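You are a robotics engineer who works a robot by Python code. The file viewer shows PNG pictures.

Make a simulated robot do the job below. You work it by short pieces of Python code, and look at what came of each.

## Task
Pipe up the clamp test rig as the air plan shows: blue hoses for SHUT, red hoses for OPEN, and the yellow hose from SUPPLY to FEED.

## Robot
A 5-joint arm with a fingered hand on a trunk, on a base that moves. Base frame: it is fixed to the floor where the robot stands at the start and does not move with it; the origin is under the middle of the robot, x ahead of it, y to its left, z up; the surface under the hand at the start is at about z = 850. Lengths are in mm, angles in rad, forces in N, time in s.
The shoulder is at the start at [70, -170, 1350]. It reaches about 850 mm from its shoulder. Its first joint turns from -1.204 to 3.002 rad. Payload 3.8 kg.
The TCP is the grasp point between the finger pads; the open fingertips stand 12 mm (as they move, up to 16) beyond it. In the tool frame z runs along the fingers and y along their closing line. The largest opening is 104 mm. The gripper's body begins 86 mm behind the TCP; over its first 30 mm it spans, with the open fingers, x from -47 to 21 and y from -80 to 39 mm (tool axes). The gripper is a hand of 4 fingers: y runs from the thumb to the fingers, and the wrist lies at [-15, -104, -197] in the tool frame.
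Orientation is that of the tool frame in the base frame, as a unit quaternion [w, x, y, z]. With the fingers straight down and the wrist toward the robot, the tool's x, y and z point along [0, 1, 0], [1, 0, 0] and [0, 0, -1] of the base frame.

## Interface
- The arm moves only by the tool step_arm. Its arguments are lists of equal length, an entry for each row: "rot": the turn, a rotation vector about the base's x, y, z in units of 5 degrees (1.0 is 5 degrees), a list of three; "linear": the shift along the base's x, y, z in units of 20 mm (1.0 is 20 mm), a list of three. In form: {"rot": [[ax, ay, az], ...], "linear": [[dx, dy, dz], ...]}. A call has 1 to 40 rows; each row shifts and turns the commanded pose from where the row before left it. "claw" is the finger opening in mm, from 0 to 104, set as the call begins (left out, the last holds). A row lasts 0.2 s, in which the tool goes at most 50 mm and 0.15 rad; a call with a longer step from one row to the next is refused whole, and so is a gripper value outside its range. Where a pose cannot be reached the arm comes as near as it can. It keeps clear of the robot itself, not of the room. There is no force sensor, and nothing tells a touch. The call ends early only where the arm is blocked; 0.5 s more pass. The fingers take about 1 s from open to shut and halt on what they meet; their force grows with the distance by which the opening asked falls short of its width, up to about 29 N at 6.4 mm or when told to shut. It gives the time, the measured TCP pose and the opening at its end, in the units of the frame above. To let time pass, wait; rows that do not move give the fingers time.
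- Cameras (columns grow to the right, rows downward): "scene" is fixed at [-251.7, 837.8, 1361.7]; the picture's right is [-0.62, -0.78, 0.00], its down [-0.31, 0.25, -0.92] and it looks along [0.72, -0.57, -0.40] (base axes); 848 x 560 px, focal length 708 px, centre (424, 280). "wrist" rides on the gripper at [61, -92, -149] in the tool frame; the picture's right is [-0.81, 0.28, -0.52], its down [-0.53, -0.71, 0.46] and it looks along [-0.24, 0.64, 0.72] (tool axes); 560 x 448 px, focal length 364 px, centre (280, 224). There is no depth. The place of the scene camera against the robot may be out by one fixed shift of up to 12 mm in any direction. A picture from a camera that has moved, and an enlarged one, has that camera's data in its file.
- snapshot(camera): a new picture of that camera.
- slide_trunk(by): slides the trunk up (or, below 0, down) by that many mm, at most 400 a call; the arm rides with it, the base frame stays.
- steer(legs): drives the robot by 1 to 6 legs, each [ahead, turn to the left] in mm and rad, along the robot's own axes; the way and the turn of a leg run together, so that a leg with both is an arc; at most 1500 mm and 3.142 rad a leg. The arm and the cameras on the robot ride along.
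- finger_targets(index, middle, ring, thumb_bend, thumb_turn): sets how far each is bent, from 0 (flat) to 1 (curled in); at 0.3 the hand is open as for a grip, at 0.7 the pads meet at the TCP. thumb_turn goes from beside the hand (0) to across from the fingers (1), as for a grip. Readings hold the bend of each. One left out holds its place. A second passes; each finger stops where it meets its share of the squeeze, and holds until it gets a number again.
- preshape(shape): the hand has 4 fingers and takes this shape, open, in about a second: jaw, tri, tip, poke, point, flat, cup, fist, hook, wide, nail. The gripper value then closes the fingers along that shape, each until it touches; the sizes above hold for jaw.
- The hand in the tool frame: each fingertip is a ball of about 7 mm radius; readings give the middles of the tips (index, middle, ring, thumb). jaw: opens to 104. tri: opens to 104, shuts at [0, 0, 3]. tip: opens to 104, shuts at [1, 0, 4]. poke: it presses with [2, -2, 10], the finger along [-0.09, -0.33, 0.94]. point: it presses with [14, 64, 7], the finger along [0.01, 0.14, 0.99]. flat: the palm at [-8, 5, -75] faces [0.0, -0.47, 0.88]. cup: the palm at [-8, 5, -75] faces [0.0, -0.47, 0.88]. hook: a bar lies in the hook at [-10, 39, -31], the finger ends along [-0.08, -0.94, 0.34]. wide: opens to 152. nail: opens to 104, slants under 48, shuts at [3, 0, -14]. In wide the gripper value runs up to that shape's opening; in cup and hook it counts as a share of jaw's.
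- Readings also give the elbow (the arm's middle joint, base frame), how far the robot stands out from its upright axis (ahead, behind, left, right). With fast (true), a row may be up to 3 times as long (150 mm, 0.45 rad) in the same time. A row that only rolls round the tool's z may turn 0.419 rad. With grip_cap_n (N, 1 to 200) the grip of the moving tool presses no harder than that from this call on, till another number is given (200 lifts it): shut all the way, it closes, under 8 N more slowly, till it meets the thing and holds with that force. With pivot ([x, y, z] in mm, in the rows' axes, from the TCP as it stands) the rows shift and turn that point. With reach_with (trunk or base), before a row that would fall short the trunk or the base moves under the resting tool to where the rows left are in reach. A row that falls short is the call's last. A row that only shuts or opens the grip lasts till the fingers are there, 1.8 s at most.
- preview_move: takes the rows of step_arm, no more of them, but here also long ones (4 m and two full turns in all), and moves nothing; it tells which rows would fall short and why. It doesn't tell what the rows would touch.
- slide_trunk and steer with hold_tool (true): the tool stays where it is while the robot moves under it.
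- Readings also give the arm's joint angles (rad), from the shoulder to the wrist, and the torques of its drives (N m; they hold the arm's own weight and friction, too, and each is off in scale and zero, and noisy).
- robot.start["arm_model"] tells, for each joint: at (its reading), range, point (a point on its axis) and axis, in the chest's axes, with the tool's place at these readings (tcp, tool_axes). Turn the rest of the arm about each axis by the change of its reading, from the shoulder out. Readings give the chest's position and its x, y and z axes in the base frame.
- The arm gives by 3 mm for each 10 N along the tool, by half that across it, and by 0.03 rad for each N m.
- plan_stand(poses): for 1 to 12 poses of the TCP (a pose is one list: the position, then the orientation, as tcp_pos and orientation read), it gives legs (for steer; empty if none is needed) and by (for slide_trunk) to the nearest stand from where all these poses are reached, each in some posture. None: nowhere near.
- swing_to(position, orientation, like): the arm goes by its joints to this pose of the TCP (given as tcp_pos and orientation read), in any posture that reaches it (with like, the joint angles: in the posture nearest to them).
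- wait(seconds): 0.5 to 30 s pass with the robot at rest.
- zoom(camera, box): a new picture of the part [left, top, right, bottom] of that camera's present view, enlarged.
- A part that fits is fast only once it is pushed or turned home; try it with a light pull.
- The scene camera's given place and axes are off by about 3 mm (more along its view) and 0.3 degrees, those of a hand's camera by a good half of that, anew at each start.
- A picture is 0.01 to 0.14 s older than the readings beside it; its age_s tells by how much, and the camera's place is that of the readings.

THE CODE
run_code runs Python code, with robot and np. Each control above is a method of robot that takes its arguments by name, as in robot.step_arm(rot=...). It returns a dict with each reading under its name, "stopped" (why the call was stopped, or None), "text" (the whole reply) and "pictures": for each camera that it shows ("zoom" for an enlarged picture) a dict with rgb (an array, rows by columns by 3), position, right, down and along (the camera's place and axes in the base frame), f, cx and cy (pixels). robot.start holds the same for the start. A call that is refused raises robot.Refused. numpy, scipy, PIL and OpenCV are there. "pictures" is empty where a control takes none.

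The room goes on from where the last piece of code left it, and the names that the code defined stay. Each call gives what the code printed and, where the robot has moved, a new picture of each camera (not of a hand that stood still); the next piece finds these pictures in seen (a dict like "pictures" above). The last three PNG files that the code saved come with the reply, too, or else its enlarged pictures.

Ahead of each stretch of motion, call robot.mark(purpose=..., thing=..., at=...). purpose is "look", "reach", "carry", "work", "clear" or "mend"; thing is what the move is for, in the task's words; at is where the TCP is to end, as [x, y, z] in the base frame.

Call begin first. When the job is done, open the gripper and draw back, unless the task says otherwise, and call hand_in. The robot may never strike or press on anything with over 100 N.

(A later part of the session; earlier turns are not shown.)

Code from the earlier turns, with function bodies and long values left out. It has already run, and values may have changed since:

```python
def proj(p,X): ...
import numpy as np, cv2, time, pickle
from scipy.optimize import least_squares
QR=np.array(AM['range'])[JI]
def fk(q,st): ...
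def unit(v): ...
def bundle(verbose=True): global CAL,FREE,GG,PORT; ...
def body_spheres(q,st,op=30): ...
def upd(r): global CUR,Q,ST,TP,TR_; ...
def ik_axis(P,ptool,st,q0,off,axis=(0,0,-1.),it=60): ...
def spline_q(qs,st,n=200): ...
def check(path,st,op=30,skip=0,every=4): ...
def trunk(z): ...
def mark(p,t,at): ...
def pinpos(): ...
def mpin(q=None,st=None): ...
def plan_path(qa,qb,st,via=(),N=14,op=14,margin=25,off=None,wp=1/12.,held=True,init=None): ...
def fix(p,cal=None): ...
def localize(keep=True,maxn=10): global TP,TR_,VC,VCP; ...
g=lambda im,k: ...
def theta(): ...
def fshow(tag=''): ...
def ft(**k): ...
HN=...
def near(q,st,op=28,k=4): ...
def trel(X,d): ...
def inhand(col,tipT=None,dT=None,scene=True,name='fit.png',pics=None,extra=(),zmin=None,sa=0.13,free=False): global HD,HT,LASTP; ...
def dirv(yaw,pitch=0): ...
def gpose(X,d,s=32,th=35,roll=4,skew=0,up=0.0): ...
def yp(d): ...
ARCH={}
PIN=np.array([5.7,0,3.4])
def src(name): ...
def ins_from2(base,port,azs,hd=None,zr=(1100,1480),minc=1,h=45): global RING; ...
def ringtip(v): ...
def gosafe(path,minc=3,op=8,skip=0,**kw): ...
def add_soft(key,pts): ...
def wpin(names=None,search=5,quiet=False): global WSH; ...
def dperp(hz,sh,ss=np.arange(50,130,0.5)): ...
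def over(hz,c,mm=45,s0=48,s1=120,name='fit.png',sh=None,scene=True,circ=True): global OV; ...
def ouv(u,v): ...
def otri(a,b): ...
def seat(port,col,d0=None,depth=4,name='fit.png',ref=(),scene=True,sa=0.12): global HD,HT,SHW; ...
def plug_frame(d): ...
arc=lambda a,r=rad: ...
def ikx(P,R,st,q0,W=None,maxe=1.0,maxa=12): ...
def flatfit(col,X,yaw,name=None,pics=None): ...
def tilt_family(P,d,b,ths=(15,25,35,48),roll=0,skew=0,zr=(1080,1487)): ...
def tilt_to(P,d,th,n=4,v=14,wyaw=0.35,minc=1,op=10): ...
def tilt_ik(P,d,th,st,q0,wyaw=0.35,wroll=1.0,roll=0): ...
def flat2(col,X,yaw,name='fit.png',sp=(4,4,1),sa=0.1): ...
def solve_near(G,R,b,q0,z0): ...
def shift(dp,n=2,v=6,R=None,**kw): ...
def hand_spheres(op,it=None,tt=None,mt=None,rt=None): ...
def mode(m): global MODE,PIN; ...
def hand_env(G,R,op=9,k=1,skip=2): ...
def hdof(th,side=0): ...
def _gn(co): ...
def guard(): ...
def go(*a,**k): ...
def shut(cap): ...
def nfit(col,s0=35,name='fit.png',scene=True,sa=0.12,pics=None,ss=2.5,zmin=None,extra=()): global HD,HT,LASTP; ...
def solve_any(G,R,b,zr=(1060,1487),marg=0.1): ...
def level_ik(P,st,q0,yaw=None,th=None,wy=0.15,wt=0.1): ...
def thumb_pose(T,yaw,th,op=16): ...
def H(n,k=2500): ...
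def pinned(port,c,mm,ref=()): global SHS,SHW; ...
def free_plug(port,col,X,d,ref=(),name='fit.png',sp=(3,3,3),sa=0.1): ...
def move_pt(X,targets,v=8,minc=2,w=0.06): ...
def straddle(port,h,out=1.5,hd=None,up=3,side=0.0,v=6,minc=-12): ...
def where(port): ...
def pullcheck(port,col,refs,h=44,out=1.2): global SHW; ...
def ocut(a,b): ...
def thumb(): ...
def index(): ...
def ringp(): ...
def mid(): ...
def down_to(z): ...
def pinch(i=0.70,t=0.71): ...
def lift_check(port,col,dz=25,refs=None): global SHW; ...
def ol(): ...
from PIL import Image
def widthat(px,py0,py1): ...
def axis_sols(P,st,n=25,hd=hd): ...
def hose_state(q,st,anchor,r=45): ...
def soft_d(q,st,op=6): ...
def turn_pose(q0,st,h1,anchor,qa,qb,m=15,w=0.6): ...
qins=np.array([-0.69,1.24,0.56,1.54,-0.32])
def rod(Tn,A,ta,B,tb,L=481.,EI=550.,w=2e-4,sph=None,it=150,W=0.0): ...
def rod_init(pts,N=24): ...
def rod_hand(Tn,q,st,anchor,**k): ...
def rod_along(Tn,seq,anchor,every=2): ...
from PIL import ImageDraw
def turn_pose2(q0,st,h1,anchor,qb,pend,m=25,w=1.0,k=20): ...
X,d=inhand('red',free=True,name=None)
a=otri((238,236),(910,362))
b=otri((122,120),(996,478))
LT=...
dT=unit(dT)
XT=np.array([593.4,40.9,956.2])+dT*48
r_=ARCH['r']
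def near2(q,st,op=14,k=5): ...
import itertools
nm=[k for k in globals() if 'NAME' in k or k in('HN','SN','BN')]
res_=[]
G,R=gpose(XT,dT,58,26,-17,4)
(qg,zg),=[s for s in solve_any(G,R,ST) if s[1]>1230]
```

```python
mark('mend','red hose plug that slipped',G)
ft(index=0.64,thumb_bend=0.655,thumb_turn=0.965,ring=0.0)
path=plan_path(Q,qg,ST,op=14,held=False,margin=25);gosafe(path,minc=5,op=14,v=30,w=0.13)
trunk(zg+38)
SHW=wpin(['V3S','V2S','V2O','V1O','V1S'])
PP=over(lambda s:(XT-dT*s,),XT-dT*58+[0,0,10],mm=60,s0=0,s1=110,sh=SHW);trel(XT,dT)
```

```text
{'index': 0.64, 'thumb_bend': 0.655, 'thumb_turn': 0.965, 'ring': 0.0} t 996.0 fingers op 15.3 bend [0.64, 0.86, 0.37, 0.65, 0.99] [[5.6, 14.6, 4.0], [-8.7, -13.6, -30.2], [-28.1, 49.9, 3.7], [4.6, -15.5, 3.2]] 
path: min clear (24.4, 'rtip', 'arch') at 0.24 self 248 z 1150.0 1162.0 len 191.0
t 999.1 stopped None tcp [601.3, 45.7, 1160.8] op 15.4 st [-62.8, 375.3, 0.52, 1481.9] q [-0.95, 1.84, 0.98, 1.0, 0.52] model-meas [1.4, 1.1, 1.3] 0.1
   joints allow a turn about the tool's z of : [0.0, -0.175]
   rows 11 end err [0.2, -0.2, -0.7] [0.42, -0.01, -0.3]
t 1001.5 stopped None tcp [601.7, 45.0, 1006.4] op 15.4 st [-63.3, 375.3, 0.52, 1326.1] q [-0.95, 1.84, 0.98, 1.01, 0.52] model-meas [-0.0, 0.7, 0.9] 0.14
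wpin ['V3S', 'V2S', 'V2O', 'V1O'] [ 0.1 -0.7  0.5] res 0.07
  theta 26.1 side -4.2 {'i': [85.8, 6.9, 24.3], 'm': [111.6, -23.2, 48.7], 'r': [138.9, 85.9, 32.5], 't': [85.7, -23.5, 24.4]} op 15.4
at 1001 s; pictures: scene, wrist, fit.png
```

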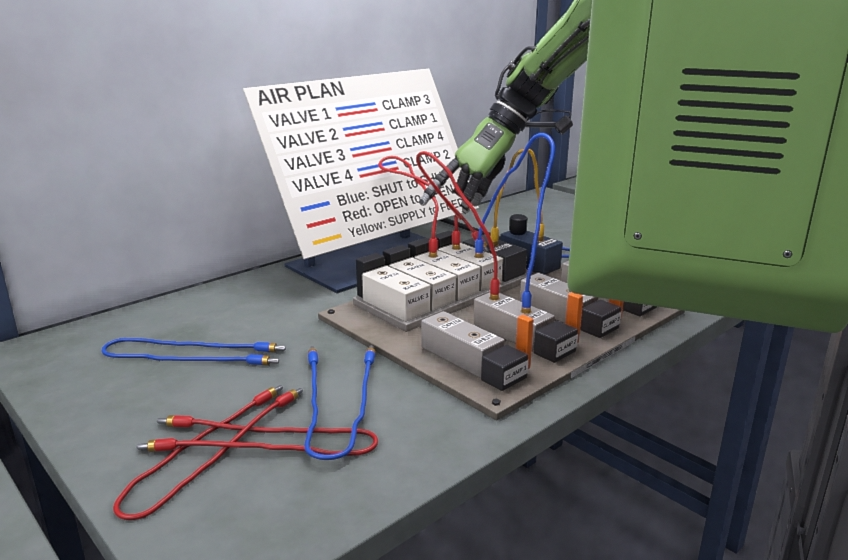

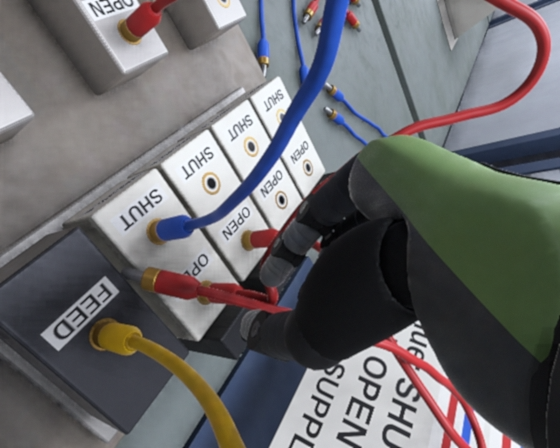

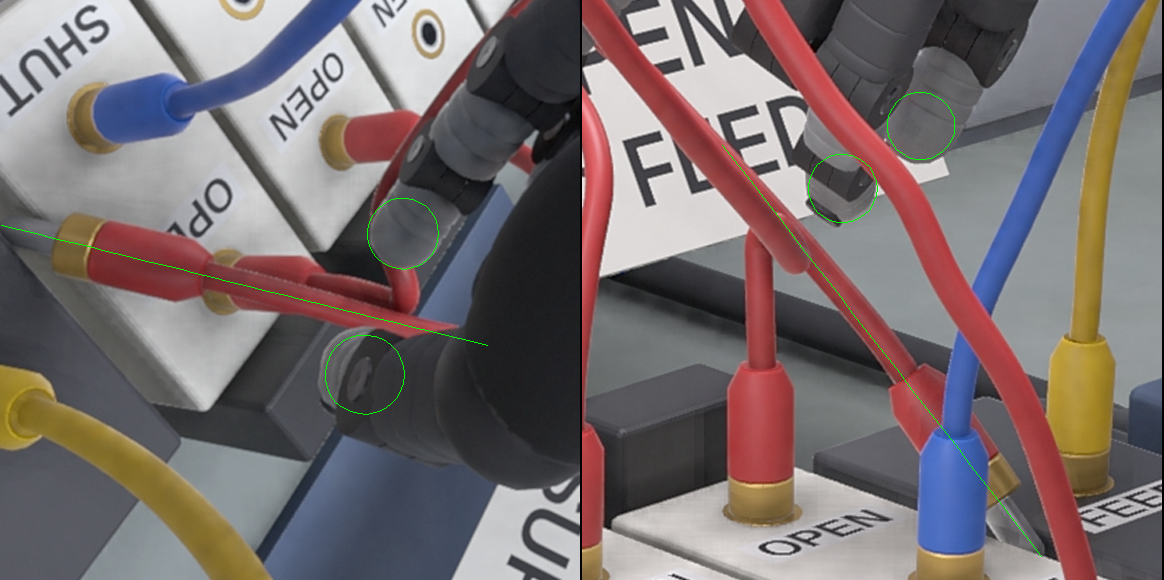

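```python
a=otri((207,276),(899,378));b=otri((85,245),(1000,478));print(yp(unit(b-a)),np.linalg.norm(a-b))
dT=unit(unit(b-a)+dT);XT=a+dT*48
def tip_target(X,d,s,n=-2.0,sh=None):
    T=np.array(CUR['fingertips']);yv=TR_@unit(T[0]-T[3]);yv=unit(yv-d*(d@yv));nv=np.cross(yv,d);nv*=-np.sign(nv@TR_[:,2])
    return X-d*s+nv*n-(mid()+(0 if sh is None else sh))
dp=tip_target(XT,dT,58,-2,SHW);print(dp.round(1))
if np.linalg.norm(dp[:2])>1.2: shift([dp[0],dp[1],-8]);dp=tip_target(XT,dT,58,-2,SHW)
trunk(ST[3]+dp[2]);SHW=wpin(['V3S','V2S','V2O','V1O','V1S']);print(tip_target(XT,dT,58,-2,SHW).round(1))
PP=over(lambda s:(XT-dT*s,),XT-dT*50,mm=45,s0=0,s1=110,sh=SHW)
```

```text
tri [593.1  40.9 955. ] gap 1.1
   tri [574.7  30.2 936.7] gap 1.8
(-150, -41) 28.051020292837315
[  1.4   2.2 -41.3]
t 1004.0 stopped None tcp [601.3, 47.1, 965.3] op 15.0 st [-64.5, 374.4, 0.52, 1291.5] q [-0.96, 1.84, 1.0, 0.95, 0.52] model-meas [1.3, -0.8, -0.2] 0.17
wpin ['V3S', 'V2S', 'V1S'] [-0.3 -0.2  0.1] res 0.04
[ 2.2 -0.4  0.2]
at 1004 s; pictures: scene, wrist, fit.png
```

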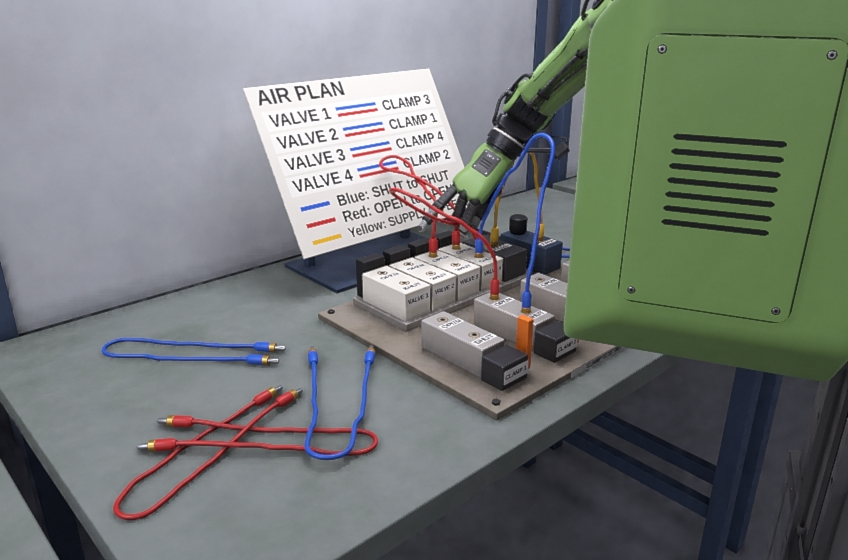

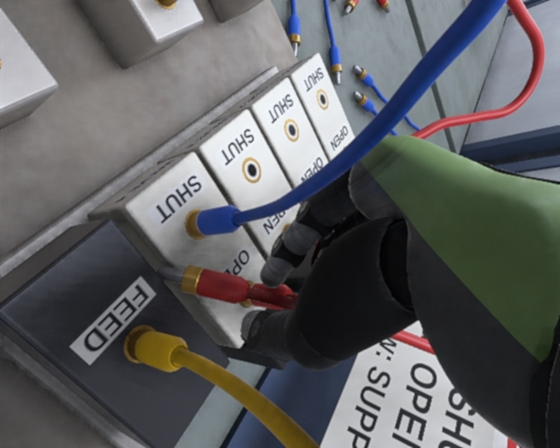

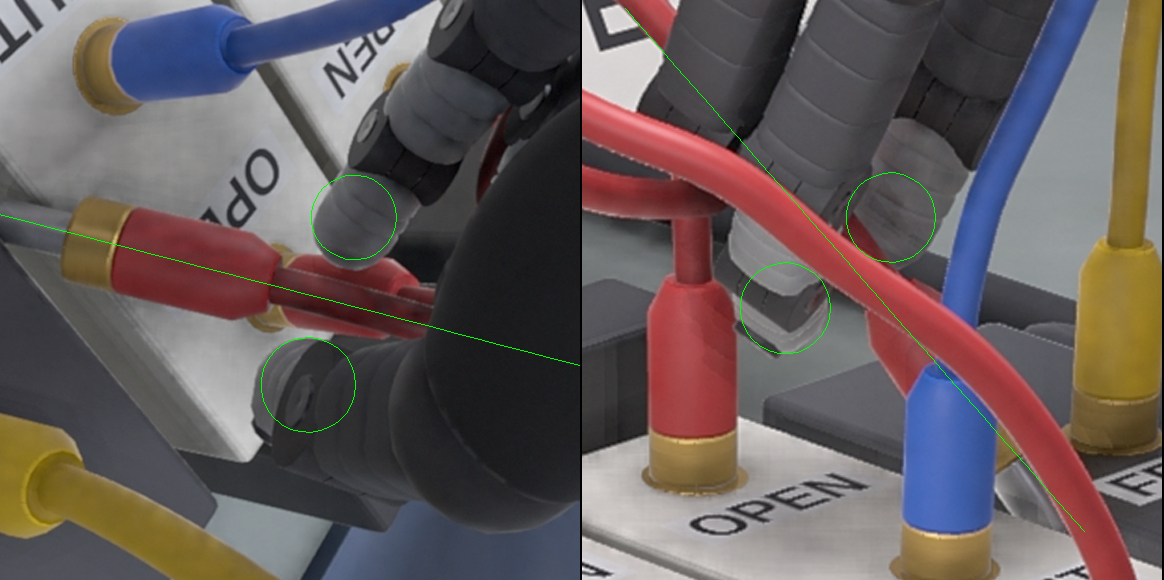

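```python
ok=pinch(0.70,0.71);fshow()
PP=over(lambda s:(XT-dT*s,),XT-dT*50,mm=45,s0=0,s1=110,sh=SHW)
```

```text
{'index': 0.7, 'thumb_bend': 0.71, 'thumb_turn': 0.965} t 1005.0 fingers op 2.6 bend [0.69, 0.86, 0.0, 0.69, 1.0] [[6.6, 7.9, 4.5], [-8.7, -13.6, -30.2], [-33.2, 97.2, -24.1], [3.7, -9.6, 2.7]] 
   pinch op 2.6 apart 17.8
 t 1005.7 fingers op 2.6 bend [0.69, 0.86, 0.0, 0.69, 1.0] [[6.6, 7.9, 4.5], [-8.7, -13.6, -30.2], [-33.2, 97.2, -24.1], [3.7, -9.6, 2.7]]
at 1006 s; pictures: scene, wrist, fit.png
```

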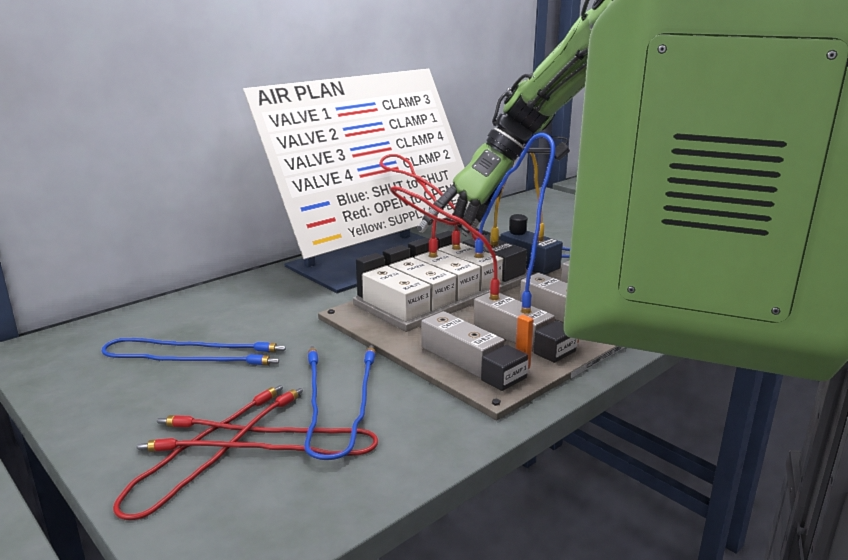

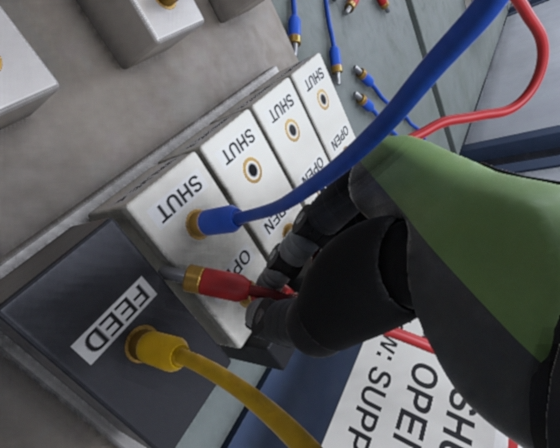

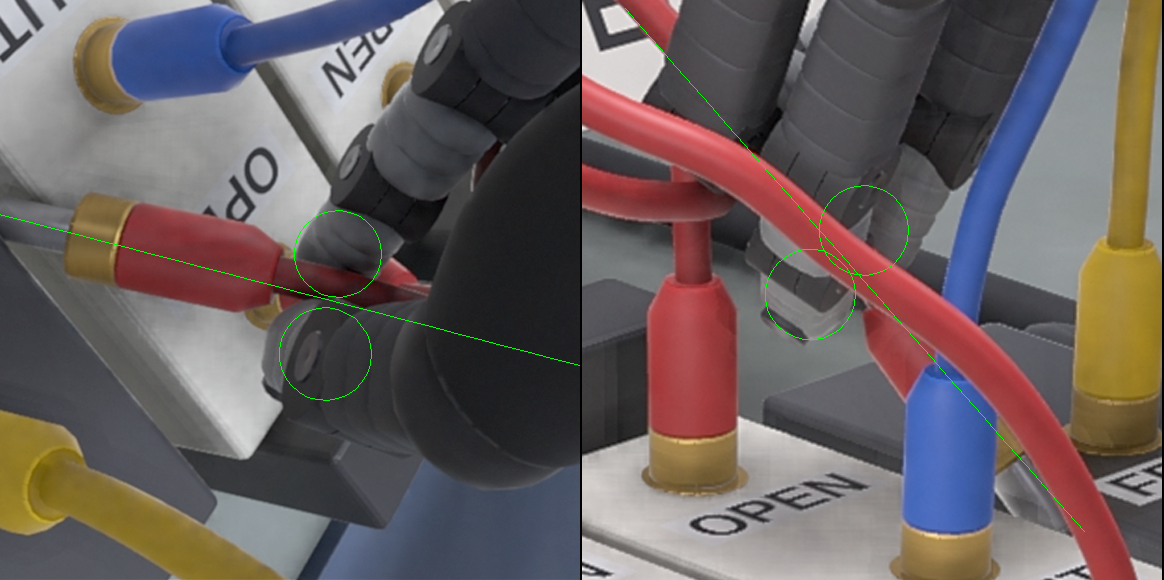

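```python
ft(index=0.655,thumb_bend=0.668);trunk(ST[3]+3.3);ok=pinch(0.70,0.71);fshow()
PP=over(lambda s:(XT-dT*s,),XT-dT*50,mm=45,s0=0,s1=110,sh=SHW)
```

```text
{'index': 0.655, 'thumb_bend': 0.668} t 1006.6 fingers op 12.8 bend [0.64, 0.86, 0.0, 0.66, 0.99] [[6.4, 13.5, 3.7], [-8.7, -13.6, -30.2], [-33.2, 97.2, -24.1], [4.1, -13.5, 3.6]] 
t 1007.1 stopped None tcp [602.8, 46.7, 967.0] op 12.8 st [-63.7, 374.6, 0.52, 1294.5] q [-0.96, 1.84, 1.0, 0.95, 0.52] model-meas [0.2, 0.1, 1.3] 0.19
{'index': 0.7, 'thumb_bend': 0.71, 'thumb_turn': 0.965} t 1008.4 fingers op 3.3 bend [0.67, 0.86, 0.0, 0.71, 0.99] [[6.2, 8.9, 5.3], [-8.7, -13.6, -30.2], [-33.2, 97.2, -24.1], [3.4, -10.6, 3.5]] 
   pinch op 3.3 apart 19.8
 t 1008.9 fingers op 3.3 bend [0.67, 0.86, 0.0, 0.71, 0.99] [[6.2, 8.9, 5.3], [-8.7, -13.6, -30.2], [-33.2, 97.2, -24.1], [3.4, -10.6, 3.5]]
at 1009 s; pictures: scene, wrist, fit.png
```

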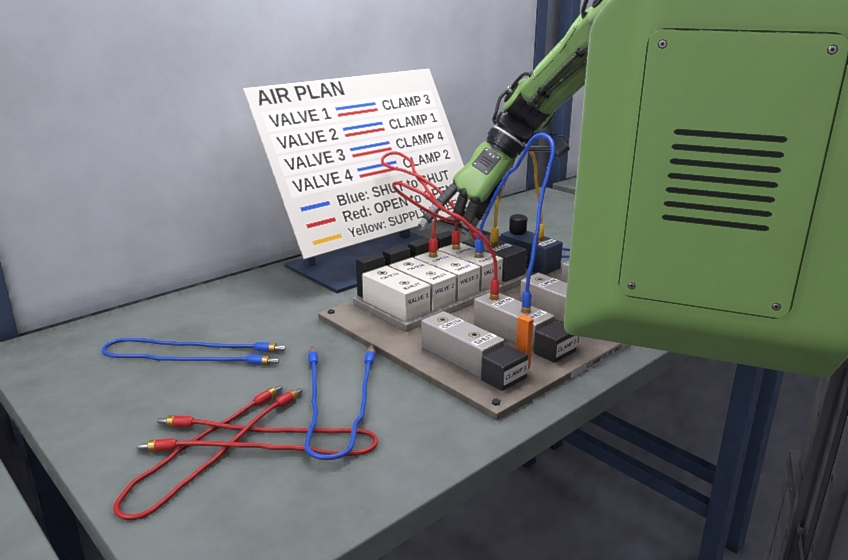

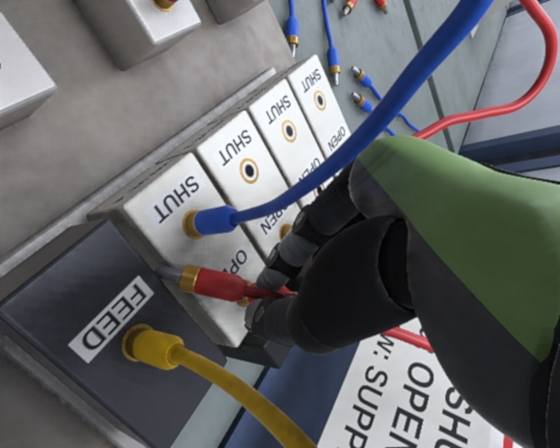

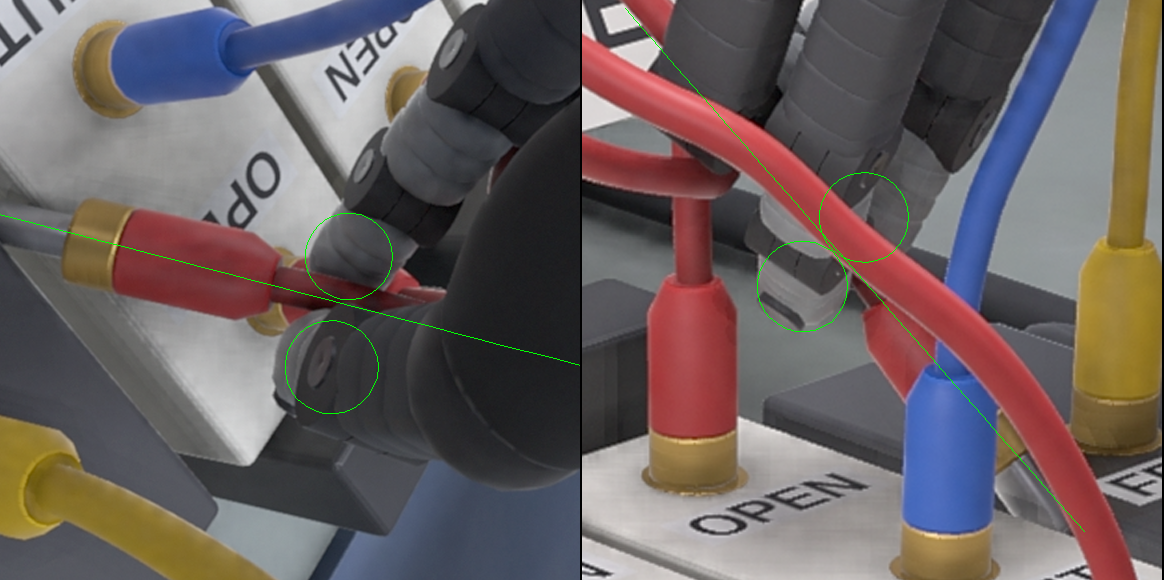

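```python
HT=TR_.T@(XT-TP);HD=TR_.T@dT;print(HT.round(1),HD.round(2),theta())
P0=mpin();off=mpin()-pinpos()
for up,th,dz in ((45,40,0),(50,42,50),(60,42,60)):
    s=ST.copy();s[3]+=dz
    q,e,inf=tilt_ik(P0+[0,0,up],dT,th,s,Q,0.35);print(up,th,dz,q.round(2),round(e,1),inf,[(a[0],a[1],round(a[2])) for a in near(q,s,6,4)])
    for rr in (0.2,0.4,0.6,0.755):
        RING=ringtip(rr);print('     ',rr,[(a[0],HN[a[1]],a[2]) for a in near2(q,s,6,3)])
RING=ringtip(0)
```

```text
[59.3 -5.8 25.5] [ 0.92 -0.09  0.38] 22.6398510493876
45 40 0 [-1.07  1.99  0.78  1.29  0.49] 0.0 {'th': 29, 'side': 5, 'roll': -10} [('rpip', 'arch', -2), ('rdip', 'arch', 9), ('itip', 'arch', 17), ('rprox', 'arch', 17)]
      0.2 []
      0.4 []
      0.6 []
      0.755 []
50 42 50 [-1.07  1.95  0.93  1.05  0.43] 0.0 {'th': 25, 'side': 6, 'roll': -14} [('itip', 'arch', 20), ('idip', 'arch', 20), ('ipip', 'arch', 26), ('imcp', 'arch', 28)]
      0.2 []
      0.4 []
      0.6 []
      0.755 []
60 42 60 [-1.07  1.95  0.93  1.05  0.43] 0.0 {'th': 25, 'side': 6, 'roll': -14} [('idip', 'arch', 27), ('itip', 'arch', 29), ('ipip', 'arch', 30), ('imcp', 'arch', 32)]
      0.2 []
      0.4 []
      0.6 []
      0.755 []
at 1009 s; pictures: none, as the robot has not moved
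```

```python
print(src('tilt_ik')[1][:1000] if src('tilt_ik') else '')
for dxy,up,th,dz in (((0,0),45,40,0),((0,0),70,40,0),((0,0),40,40,-50),((15,10),45,40,0),((30,10),45,40,0),((-20,-10),45,40,0),((20,-5),50,42,-30)):
    s=ST.copy();s[3]+=dz
    q,e,inf=tilt_ik(P0+[dxy[0],dxy[1],up],dT,th,s,Q,0.15);R=fk(q,s)[1];print(dxy,up,th,dz,q.round(2),round(e,1),inf,[(a[0],a[1],round(a[2])) for a in near(q,s,6,3)])
```

```text
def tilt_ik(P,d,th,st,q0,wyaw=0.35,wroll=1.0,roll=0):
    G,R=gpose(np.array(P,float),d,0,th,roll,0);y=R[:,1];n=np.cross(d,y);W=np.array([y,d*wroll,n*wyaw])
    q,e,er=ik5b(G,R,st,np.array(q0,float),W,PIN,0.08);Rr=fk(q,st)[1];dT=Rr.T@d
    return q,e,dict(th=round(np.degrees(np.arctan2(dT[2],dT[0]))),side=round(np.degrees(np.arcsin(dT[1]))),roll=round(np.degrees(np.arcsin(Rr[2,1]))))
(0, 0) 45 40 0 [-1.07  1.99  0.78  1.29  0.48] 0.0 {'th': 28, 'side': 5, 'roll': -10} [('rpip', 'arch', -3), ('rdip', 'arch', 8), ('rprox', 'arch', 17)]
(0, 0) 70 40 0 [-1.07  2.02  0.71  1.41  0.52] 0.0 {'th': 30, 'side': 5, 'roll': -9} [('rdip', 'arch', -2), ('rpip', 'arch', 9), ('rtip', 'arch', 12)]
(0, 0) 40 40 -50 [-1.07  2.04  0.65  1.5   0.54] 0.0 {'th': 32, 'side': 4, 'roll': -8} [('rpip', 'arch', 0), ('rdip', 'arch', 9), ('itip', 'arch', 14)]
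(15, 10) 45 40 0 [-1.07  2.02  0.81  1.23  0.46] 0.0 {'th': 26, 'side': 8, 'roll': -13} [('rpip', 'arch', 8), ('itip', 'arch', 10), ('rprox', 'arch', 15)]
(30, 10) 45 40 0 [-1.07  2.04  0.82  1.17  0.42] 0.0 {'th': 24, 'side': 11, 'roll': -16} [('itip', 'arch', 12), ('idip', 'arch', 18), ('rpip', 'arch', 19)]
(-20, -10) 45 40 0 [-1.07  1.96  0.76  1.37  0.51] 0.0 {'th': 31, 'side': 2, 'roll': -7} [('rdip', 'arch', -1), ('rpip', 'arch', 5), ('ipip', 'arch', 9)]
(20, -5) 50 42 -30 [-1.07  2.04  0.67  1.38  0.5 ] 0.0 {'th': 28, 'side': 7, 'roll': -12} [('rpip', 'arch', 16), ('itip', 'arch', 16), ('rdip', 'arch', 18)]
at 1009 s; pictures: none, as the robot has not moved
```

```python
mark('carry','red hose plug to CLAMP 4 OPEN',PORT['C4O']+[0,0,48])
qs=[Q]
for u in (0.35,0.7,1):
    q,e,inf=tilt_ik(P0-off+np.array([-4*u,-9*u*u,46*u]),dT,23+12*u,ST,qs[-1],0.15);qs.append(q)
print(inf);gosafe(spline_q(qs,ST),minc=-6,op=6,v=10,w=0.06,acc=4,v1=3);fshow()
X,d=inhand('red',free=True,name=None);PP=over(lambda s:(X-d*s,),X-d*70,mm=60,s0=0,s1=130)
```

```text
{'th': 26, 'side': 7, 'roll': -10}
path: min clear (-7.5, 'rpip', 'arch') at 0.76 self 240 z 967.0 1013.0 len 48.0
Traceback (most recent call last):
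  File "code579", line 5, in <module>
    print(inf);gosafe(spline_q(qs,ST),minc=-6,op=6,v=10,w=0.06,acc=4,v1=3);fshow()
               ~~~~~~^^^^^^^^^^^^^^^^^^^^^^^^^^^^^^^^^^^^^^^^^^^^^^^^^^^^^
RuntimeError: too close: not moved
at 1009 s; pictures: none, as the robot has not moved
```

```python
qs=[Q]
for u in (0.35,0.7,1):
    q,e,inf=tilt_ik(P0-off+np.array([1*u,0,46*u]),dT,23+17*u,ST,qs[-1],0.15);qs.append(q)
print(inf);gosafe(spline_q(qs,ST),minc=-7,op=6,v=10,w=0.06,acc=4,v1=3);fshow()
X,d=inhand('red',free=True,name=None);PP=over(lambda s:(X-d*s,),X-d*70,mm=60,s0=0,s1=130)
```

```text
{'th': 28, 'side': 5, 'roll': -11}
path: min clear (-10.7, 'rpip', 'arch') at 0.72 self 239 z 967.0 1013.0 len 47.0
Traceback (most recent call last):
  File "code580", line 4, in <module>
    print(inf);gosafe(spline_q(qs,ST),minc=-7,op=6,v=10,w=0.06,acc=4,v1=3);fshow()
               ~~~~~~^^^^^^^^^^^^^^^^^^^^^^^^^^^^^^^^^^^^^^^^^^^^^^^^^^^^^
RuntimeError: too close: not moved
at 1009 s; pictures: none, as the robot has not moved
```

```python
p=robot.zoom(camera='scene',box=[365,135,525,260])['pictures']['zoom'];f=fix(p)
im=Image.fromarray(g(p['rgb'],0.8));dr=ImageDraw.Draw(im)
dr.line([tuple(a) for a in proj(f,ARCH['r'])],fill=(0,255,255));im.save('a.png')
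P_,r_=body_spheres(Q,ST,6);print({HN[i]:P_[i].round().tolist() for i in range(10,19)})
```

```text
{'mtip': [602.0, 37.0, 1001.0], 'mdip': [601.0, 51.0, 993.0], 'mpip': [591.0, 75.0, 999.0], 'mprox': [580.0, 78.0, 1019.0], 'rtip': [599.0, 151.0, 987.0], 'rdip': [596.0, 138.0, 999.0], 'rpip': [592.0, 119.0, 1017.0], 'rprox': [589.0, 103.0, 1033.0], 'rmcp': [589.0, 86.0, 1049.0]}
at 1009 s; pictures: a.png
```

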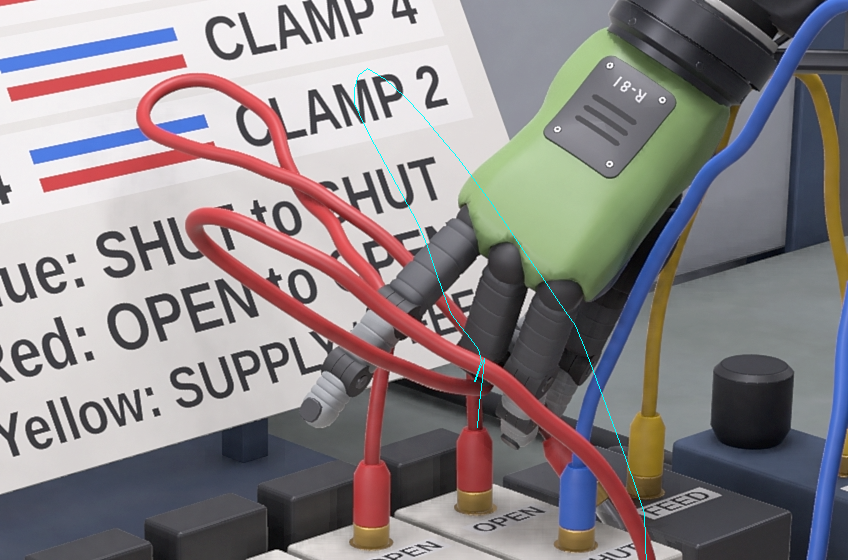

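```python
gosafe(spline_q(qs,ST),minc=-12,op=6,v=10,w=0.06,acc=4,v1=3);fshow()
X,d=inhand('red',free=True,name=None);PP=over(lambda s:(X-d*s,),X-d*70,mm=60,s0=0,s1=130)
```

```text
path: min clear (-10.7, 'rpip', 'arch') at 0.72 self 239 z 967.0 1013.0 len 47.0
t 1011.8 stopped None tcp [605.1, 48.6, 1011.7] op 3.6 st [-62.8, 375.8, 0.52, 1297.4] q [-1.07, 1.99, 0.79, 1.28, 0.48] model-meas [0.5, 0.1, 1.9] 0.11
   joints allow a turn about the tool's z of : [0.175, -0.175]
   rows 12 end err [0.0, 0.8, -0.7] [0.06, -0.42, -0.22]
 t 1011.8 fingers op 3.6 bend [0.67, 0.86, 0.0, 0.71, 1.0] [[6.2, 8.9, 5.3], [-8.7, -13.6, -30.2], [-33.2, 97.2, -24.1], [3.4, -10.6, 3.5]] 
t 1011.8 n [42, 32] tip [571.1, 9.3, 972.9] yaw/pitch -131 -39.3 | theta 26.9 side -9.6 op 3.6 s/y/deep {'i': [58.5, 11.8, 4.2], 'm': [83.6, -15.7, -20.3], 'r': [121.0, 90.6, -5.6], 't': [58.5, -8.0, 4.2]}
at 1012 s; pictures: scene, wrist, fit.png
```

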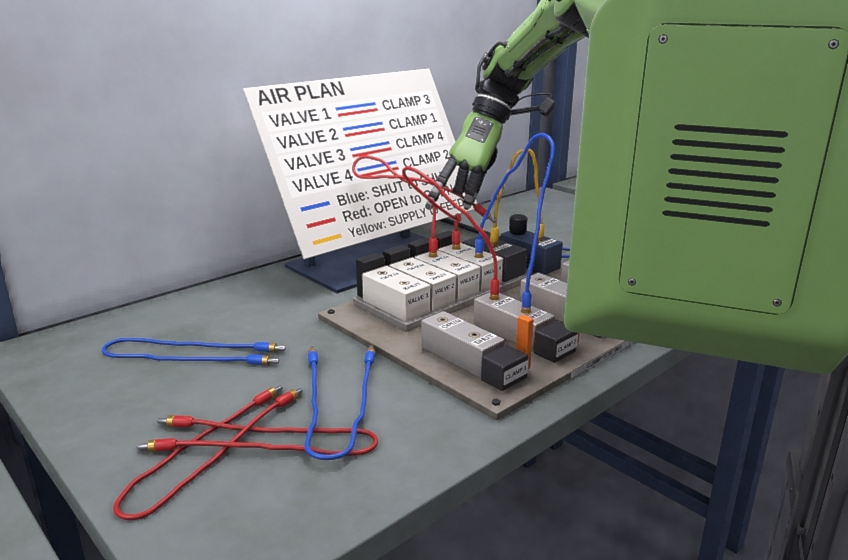

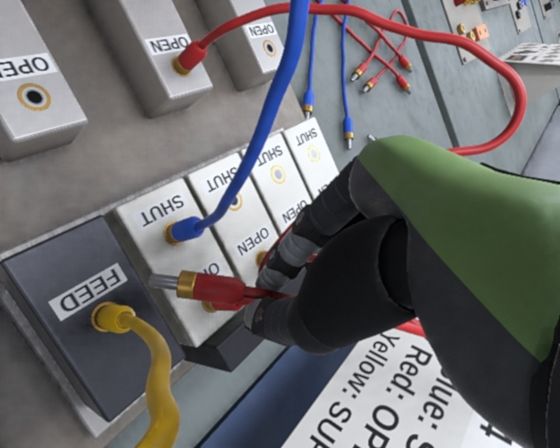

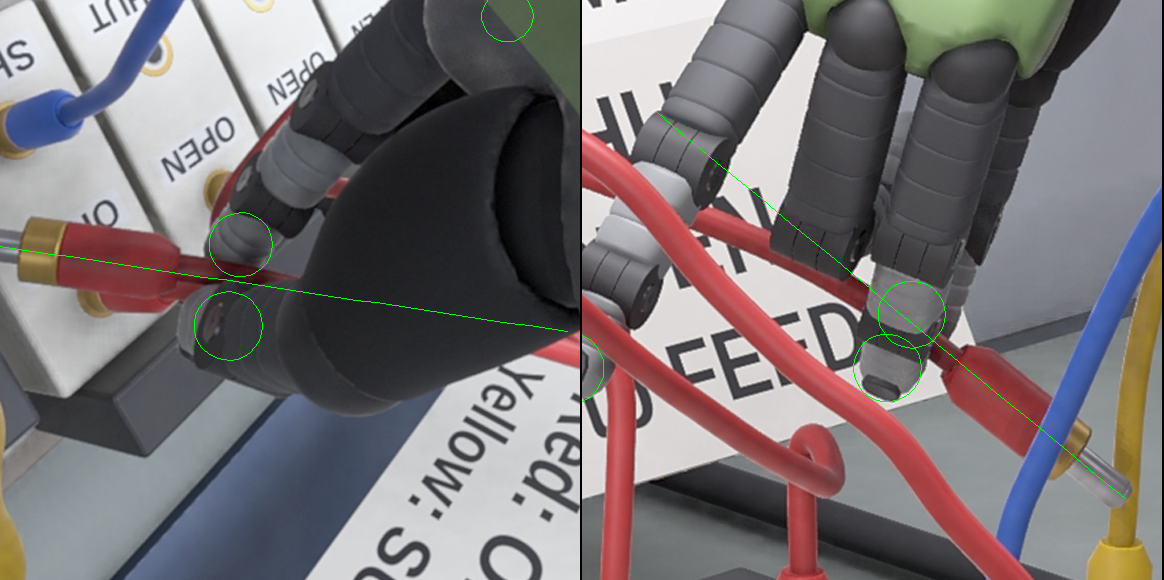

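```python
RING=ringtip(0.52);print(RING)
for dd in ((-135,-45),(-130,-40),(-140,-55)):
  for P_ in ((485,-65,975),(475,-75,985)):
    for z in (ST[3],1340):
        s=np.r_[ST[:3],z];q,e,an=ik_axis(np.array(P_,float),HD,s,qins,PIN,axis=dirv(*dd));q2,e2,inf=tilt_ik(np.array(P_,float),dirv(*dd),27,s,qins,0.2)
        print(dd,P_,round(z),q2.round(2),round(e2,1),inf,yp(fk(q2,s)[1]@HD),[(a[0],a[1],round(a[2])) for a in near(q2,s,6,2)])
for th in (12,20,27,35):
    print(th,[(az,round(z),q.round(2).tolist(),round(o[0][0]),o[0][1:3]) for az,z,q,o in ins_from2(ST,'C4O',(15,30),hd=hdof(th,-4),minc=-20)])
```

```text
[-30.53  24.54   2.  ]
(-135, -45) (485, -65, 975) 1297 [-1.07  1.64  0.62  1.58  0.08] 0.0 {'th': 20, 'side': -10, 'roll': -1} (-133, -51) [('itip', 'C4', 59), ('ttip', 'C4', 60)]
(-135, -45) (485, -65, 975) 1340 [-1.07  1.59  0.74  1.37 -0.02] 0.0 {'th': 18, 'side': -7, 'roll': -6} (-127, -53) [('itip', 'C4', 59), ('ttip', 'C4', 61)]
(-135, -45) (475, -75, 985) 1297 [-1.07  1.62  0.57  1.65  0.09] 0.0 {'th': 21, 'side': -12, 'roll': 0} (-136, -51) [('ttip', 'C4', 69), ('itip', 'C4', 69)]
(-135, -45) (475, -75, 985) 1340 [-1.07  1.58  0.69  1.45  0.01] 0.0 {'th': 18, 'side': -9, 'roll': -4} (-131, -53) [('itip', 'C4', 68), ('ttip', 'C4', 70)]
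(-130, -40) (485, -65, 975) 1297 [-1.07  1.64  0.62  1.57  0.16] 0.0 {'th': 19, 'side': -18, 'roll': 0} (-139, -49) [('itip', 'C4', 60), ('ttip', 'C4', 60)]
(-130, -40) (485, -65, 975) 1340 [-1.07  1.6   0.74  1.36  0.07] 0.0 {'th': 17, 'side': -15, 'roll': -5} (-133, -51) [('itip', 'C4', 59), ('ttip', 'C4', 60)]
(-130, -40) (475, -75, 985) 1297 [-1.07  1.63  0.57  1.64  0.18] 0.0 {'th': 20, 'side': -20, 'roll': 1} (-142, -49) [('ttip', 'C4', 69), ('itip', 'C4', 69)]
(-130, -40) (475, -75, 985) 1340 [-1.07  1.58  0.69  1.44  0.09] 0.0 {'th': 18, 'side': -18, 'roll': -3} (-137, -51) [('itip', 'C4', 68), ('ttip', 'C4', 69)]
(-140, -55) (485, -65, 975) 1297 [-1.07  1.63  0.62  1.59 -0.09] 0.0 {'th': 24, 'side': 1, 'roll': -4} (-121, -56) [('itip', 'C4', 59), ('ttip', 'C4', 61)]
(-140, -55) (485, -65, 975) 1340 [-1.07  1.58  0.74  1.39 -0.19] 0.0 {'th': 21, 'side': 5, 'roll': -9} (-113, -56) [('itip', 'C4', 58), ('ttip', 'C4', 61)]
(-140, -55) (475, -75, 985) 1297 [-1.07  1.61  0.57  1.66 -0.08] 0.0 {'th': 24, 'side': -1, 'roll': -2} (-123, -56) [('itip', 'C4', 69), ('ttip', 'C4', 69)]
(-140, -55) (475, -75, 985) 1340 [-1.07  1.56  0.68  1.47 -0.17] 0.0 {'th': 21, 'side': 2, 'roll': -7} (-117, -56) [('itip', 'C4', 68), ('ttip', 'C4', 70)]
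12 []
20 [(15, 1319, [-0.48, 1.11, 0.3, 1.74, -0.34], 1, ('palm4', 'lever4'))]
27 [(15, 1327, [-0.57, 1.15, 0.4, 1.65, -0.27], 15, ('palm4', 'lever4'))]
35 [(15, 1331, [-0.67, 1.21, 0.49, 1.57, -0.18], 20, ('tip_', 'C4'))]
at 1012 s; pictures: none, as the robot has not moved
```

```python
qb,e2,inf=tilt_ik(np.array([478.,-70,980]),dirv(-135,-45),27,ST,qins,0.2)
path=plan_path(Q,qb,ST,via=[(575,28,1050),(520,-15,1040)],op=6,margin=20,wa=1.0);c=check(path,ST,6)
for q in path[::len(path)//10]:
    t,R,_,_=fk(q,ST);print((t+R@PIN).round().tolist(),yp(R@HD),[(a[0],HN[a[1]],a[2]) for a in near2(q,ST,6,3)],round(soft_d(q,ST)[0].min()))
```

```text
path: min clear (16.2, 'itip', 'arch') at 0.0 self 239 z 986.0 1060.0 len 222.0
[602.0, 46.0, 1009.0] (-131, -39) [] 13
[594.0, 41.0, 1030.0] (-137, -41) [] 22
[583.0, 34.0, 1046.0] (-141, -42) [] 23
[569.0, 27.0, 1053.0] (-146, -43) [] 20
[555.0, 11.0, 1055.0] (-149, -44) [] 18
[536.0, -4.0, 1047.0] (-152, -45) [] 21
[520.0, -17.0, 1040.0] (-152, -47) [] 19
[507.0, -29.0, 1030.0] (-150, -48) [] 25
[496.0, -43.0, 1017.0] (-147, -50) [] 41
[487.0, -56.0, 999.0] (-142, -51) [] 43
at 1012 s; pictures: none, as the robot has not moved
```

```python
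ft(ring=0.5);upd(robot.wait(seconds=0.5));fshow();assert CUR['opening']>2.5
gosafe(path,minc=5,op=6,v=13,w=0.08,acc=4,v1=3);fshow()
X,d=inhand('red',free=True,name=None);PP=over(lambda s:(X-d*s,),X-d*70,mm=60,s0=0,s1=130)
```

```text
{'ring': 0.5} t 1013.8 fingers op 3.2 bend [0.67, 0.86, 0.49, 0.71, 1.0] [[6.2, 8.9, 5.3], [-8.7, -13.6, -30.2], [-26.5, 34.3, 1.2], [4.5, -9.1, 4.5]] 
 t 1014.3 fingers op 3.2 bend [0.67, 0.86, 0.5, 0.71, 1.0] [[6.2, 8.9, 5.3], [-8.7, -13.6, -30.2], [-28.3, 33.6, 0.0], [4.5, -9.1, 4.5]] 
path: min clear (16.3, 'itip', 'arch') at 0.0 self 239 z 986.0 1060.0 len 222.0
t 1018.8 stopped None tcp [479.8, -68.9, 984.7] op 3.4 st [-63.0, 375.5, 0.52, 1297.4] q [-1.07, 1.63, 0.59, 1.62, 0.09] model-meas [0.6, 0.5, 1.4] 0.11
   joints allow a turn about the tool's z of : [0.175, 0.0]
   rows 21 end err [-0.4, -0.9, 1.4] [0.14, 0.0, 0.06]
 t 1018.8 fingers op 3.4 bend [0.67, 0.86, 0.5, 0.71, 1.0] [[6.2, 8.9, 5.3], [-8.7, -13.6, -30.2], [-28.3, 33.6, 0.0], [4.5, -9.1, 4.5]] 
t 1018.8 n [60, 0] tip [438.6, -94.5, 944.6] yaw/pitch -143 -32.0 | theta 6.6 side -6.8 op 3.4 s/y/deep {'i': [56.6, 4.7, -3.6], 'm': [72.7, -21.0, -36.3], 'r': [94.1, 25.0, -5.6], 't': [56.2, -13.4, -3.6]}
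at 1019 s; pictures: scene, wrist, fit.png
```

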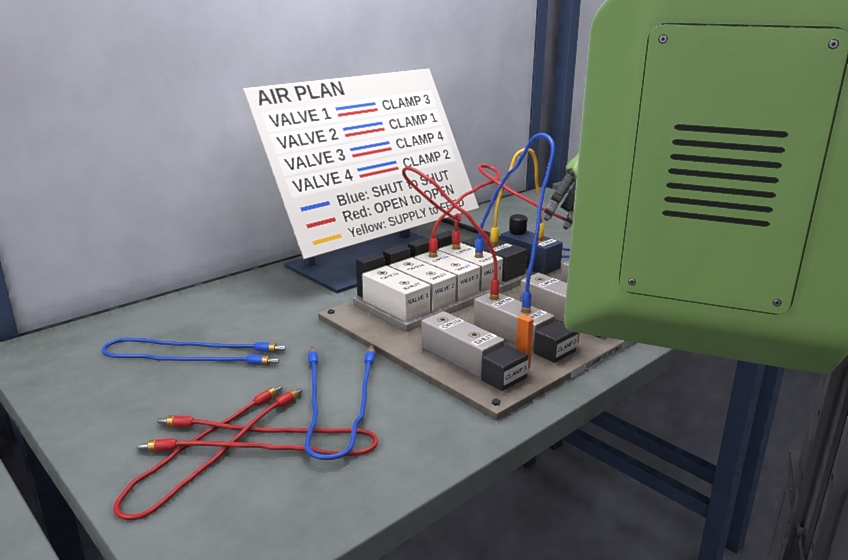

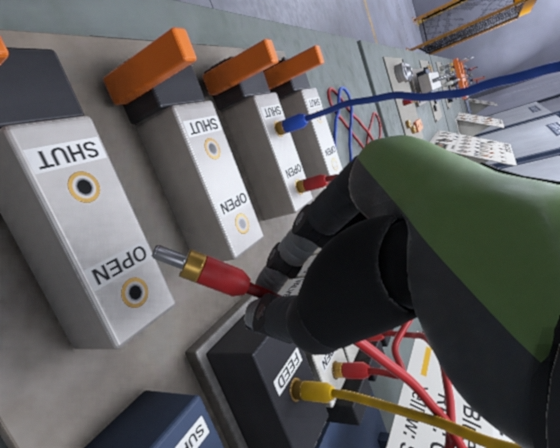

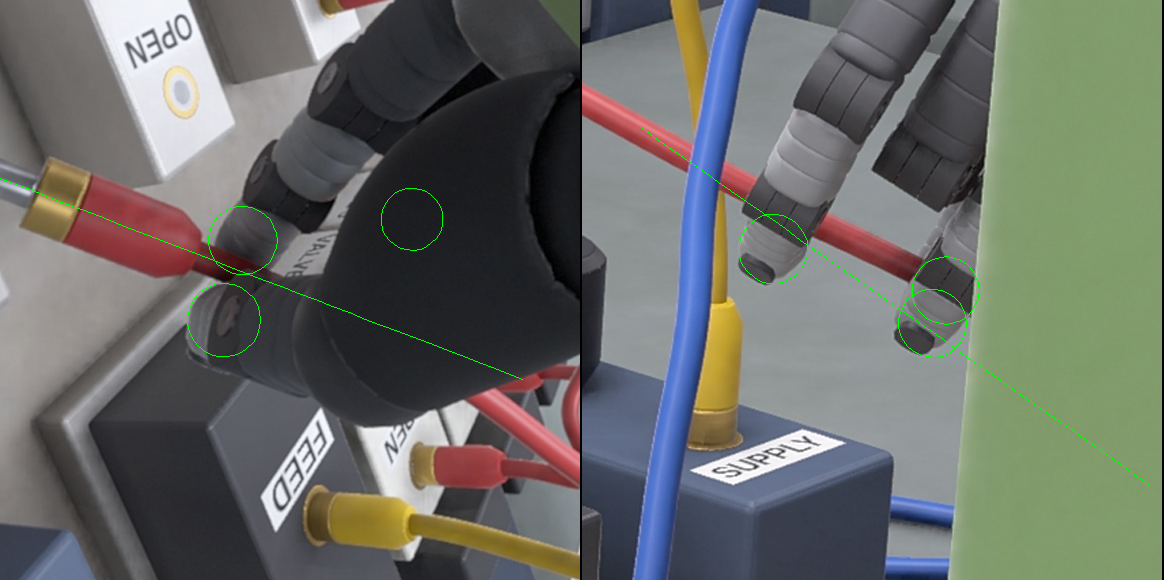

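```python
SHW=wpin(['C4S','C3O','C3S','C4O'])
PP=over(None,np.array([580,10,1020.]),mm=140,sh=SHW,circ=False)
```

```text
wpin ['C4S', 'C3O', 'C3S', 'C4O'] [-0.3 -0.1  1.1] res 0.29
at 1019 s; pictures: fit.png
```

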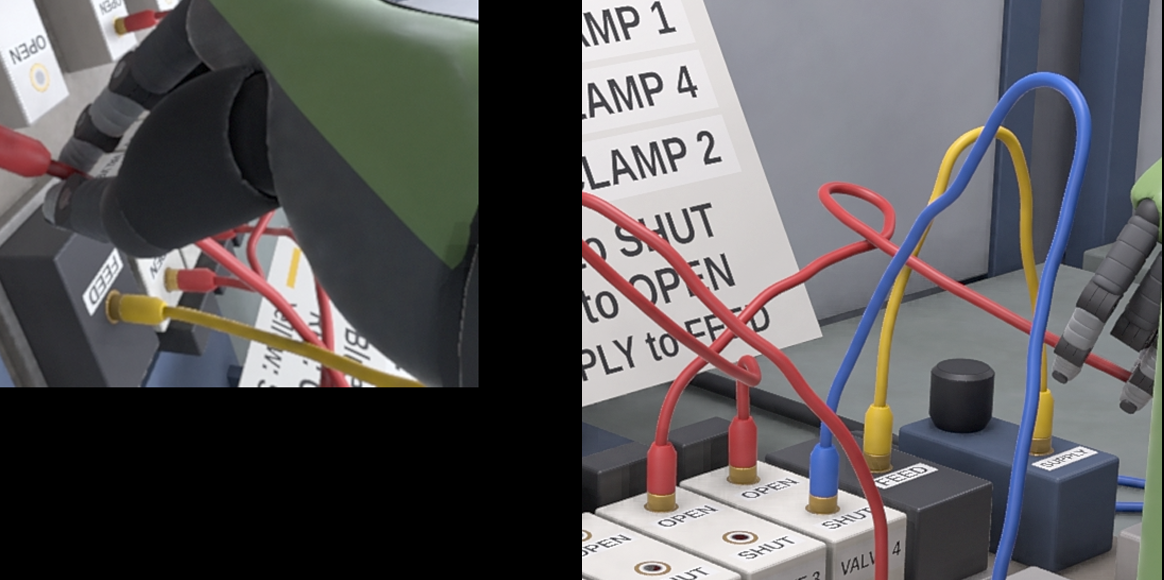

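```python
L=ocut([(200,238),(240,270),(280,303),(310,340),(335,380)],[(1120,372),(1050,338),(980,303),(920,270),(870,238),(835,212),(822,192)])
for p,q in zip(L[:-1],L[1:]): print(yp(unit(p-q)),np.linalg.norm(p-q).round())
print(yp(unit(mid()-L[0])))
p=robot.zoom(camera='scene',box=[440,140,540,215])['pictures']['zoom'];Image.fromarray(g(p['rgb'],0.8)).save('a.png')
p=robot.zoom(camera='wrist',box=[320,300,520,448])['pictures']['zoom'];Image.fromarray(g(p['rgb'],0.8)).save('b.png')
```

```text
(np.float64(351.1230356950497), np.float64(336.03410834548674)) [ 521.9  -37.9 1006.5]
(np.float64(381.11422283676814), np.float64(360.0270580588615)) [ 543.1  -28.  1014.7]
(np.float64(411.1054099784866), np.float64(384.76978745077923)) [ 565.3  -18.5 1023.8]
(np.float64(433.59880033477543), np.float64(412.5116355568688)) [ 586.3  -14.5 1030.6]
(np.float64(452.34329229834947), np.float64(442.50282269858724)) [ 606.7  -13.4 1036.1]
(np.float64(452.34329229834947), np.float64(442.50282269858724)) [ 606.8  -13.4 1036. ]
(-155, -19) 25.0
(-157, -21) 26.0
(-169, -18) 22.0
(-177, -15) 21.0
(-134, 12) 0.0
(-144, -27)
at 1019 s; pictures: a.png, b.png
```

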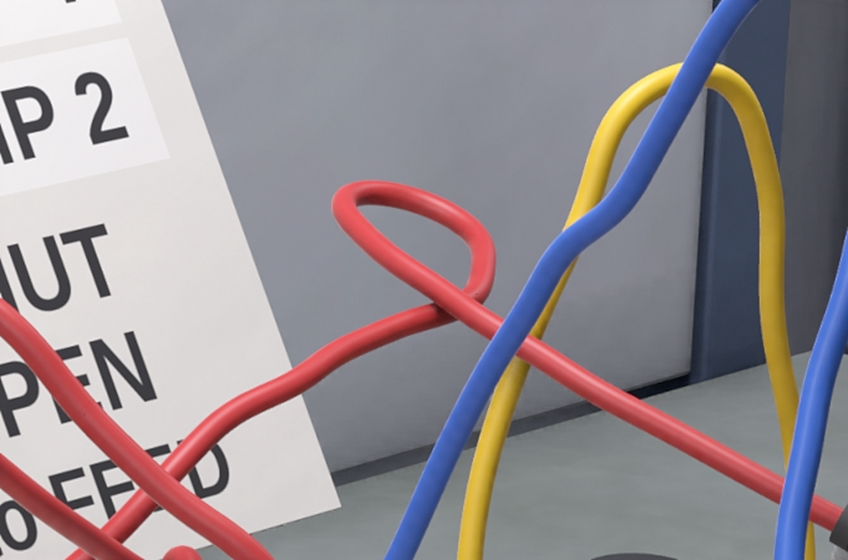

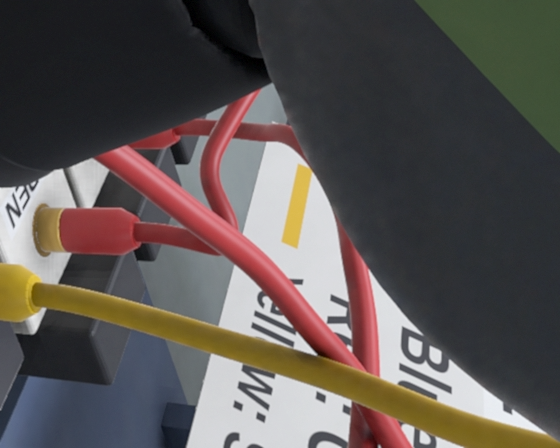

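```python
U_=np.array([600,-14,1035.])
def hook_pose(P_,st,q0,th=36):
    def res(q):
        t,R,_,_=fk(q,st);p=t+R@PIN;d=unit(unit(p-U_)+[0,0,-0.04]);dT_=R.T@d
        return np.r_[(p-P_)/25,(np.degrees(np.arctan2(dT_[2],dT_[0]))-th)/2,np.degrees(np.arcsin(dT_[1]))/4,np.maximum(0.06-np.minimum(q-QR[:,0],QR[:,1]-q),0)*200,(q-Q)*0.5,np.maximum(8-soft_d(q,st)[0],0)/2]
    s=least_squares(res,q0,max_nfev=40);q=s.x;t,R,_,_=fk(q,st);p=t+R@PIN;d=unit(unit(p-U_)+[0,0,-0.04]);dT_=R.T@d
    return q,s.cost,p.round().tolist(),round(np.degrees(np.arctan2(dT_[2],dT_[0]))),round(np.degrees(np.arcsin(dT_[1]))),round(np.degrees(np.arcsin(R[2,1]))),round(soft_d(q,st)[0].min())
HT=np.array([58.,-5,12]);HD=unit([0.98,-0.1,0.15])
for z in (1200,1250,1297,1350,1400):
    for q0 in (Q,np.array([-1.05,1.6,1.2,0.3,0.7])):
        r=hook_pose(np.array([480,-60,965.]),np.r_[ST[:3],z],q0);print(z,r[0].round(2),round(r[1],1),r[2:])
```

```text
1200 [-1.09  1.68  0.51  1.54  0.29] 13.3 ([507.0, -99.0, 899.0], 32, -10, -6, 4)
1200 [-0.85  1.69  1.42 -1.01  0.41] 106.9 ([635.0, -141.0, 951.0], 55, 14, -27, -1)
1250 [-1.09  1.76  0.64  1.6   0.68] 1.0 ([489.0, -30.0, 952.0], 36, -1, 4, 19)
1250 [-1.09  1.65  0.66  1.28  0.26] 14.5 ([513.0, -99.0, 900.0], 33, -10, -11, 3)
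1297 [-1.09  1.72  0.79  1.34  0.68] 1.4 ([495.0, -27.0, 948.0], 36, -2, 0, 20)
1297 [-1.09  1.72  0.79  1.34  0.68] 1.4 ([495.0, -27.0, 948.0], 36, -2, 0, 20)
1350 [-1.09  1.68  0.99  0.93  0.69] 2.1 ([504.0, -26.0, 942.0], 35, -2, -7, 14)
1350 [-1.09  1.68  0.97  0.83  0.46] 3.2 ([532.0, -51.0, 943.0], 35, -3, -15, 8)
1400 [-1.09  1.66  1.26  0.31  0.82] 4.0 ([519.0, -25.0, 944.0], 34, -5, -17, 8)
1400 [-1.09  1.66  1.26  0.31  0.82] 4.0 ([519.0, -25.0, 944.0], 34, -5, -17, 8)
at 1019 s; pictures: none, as the robot has not moved
```

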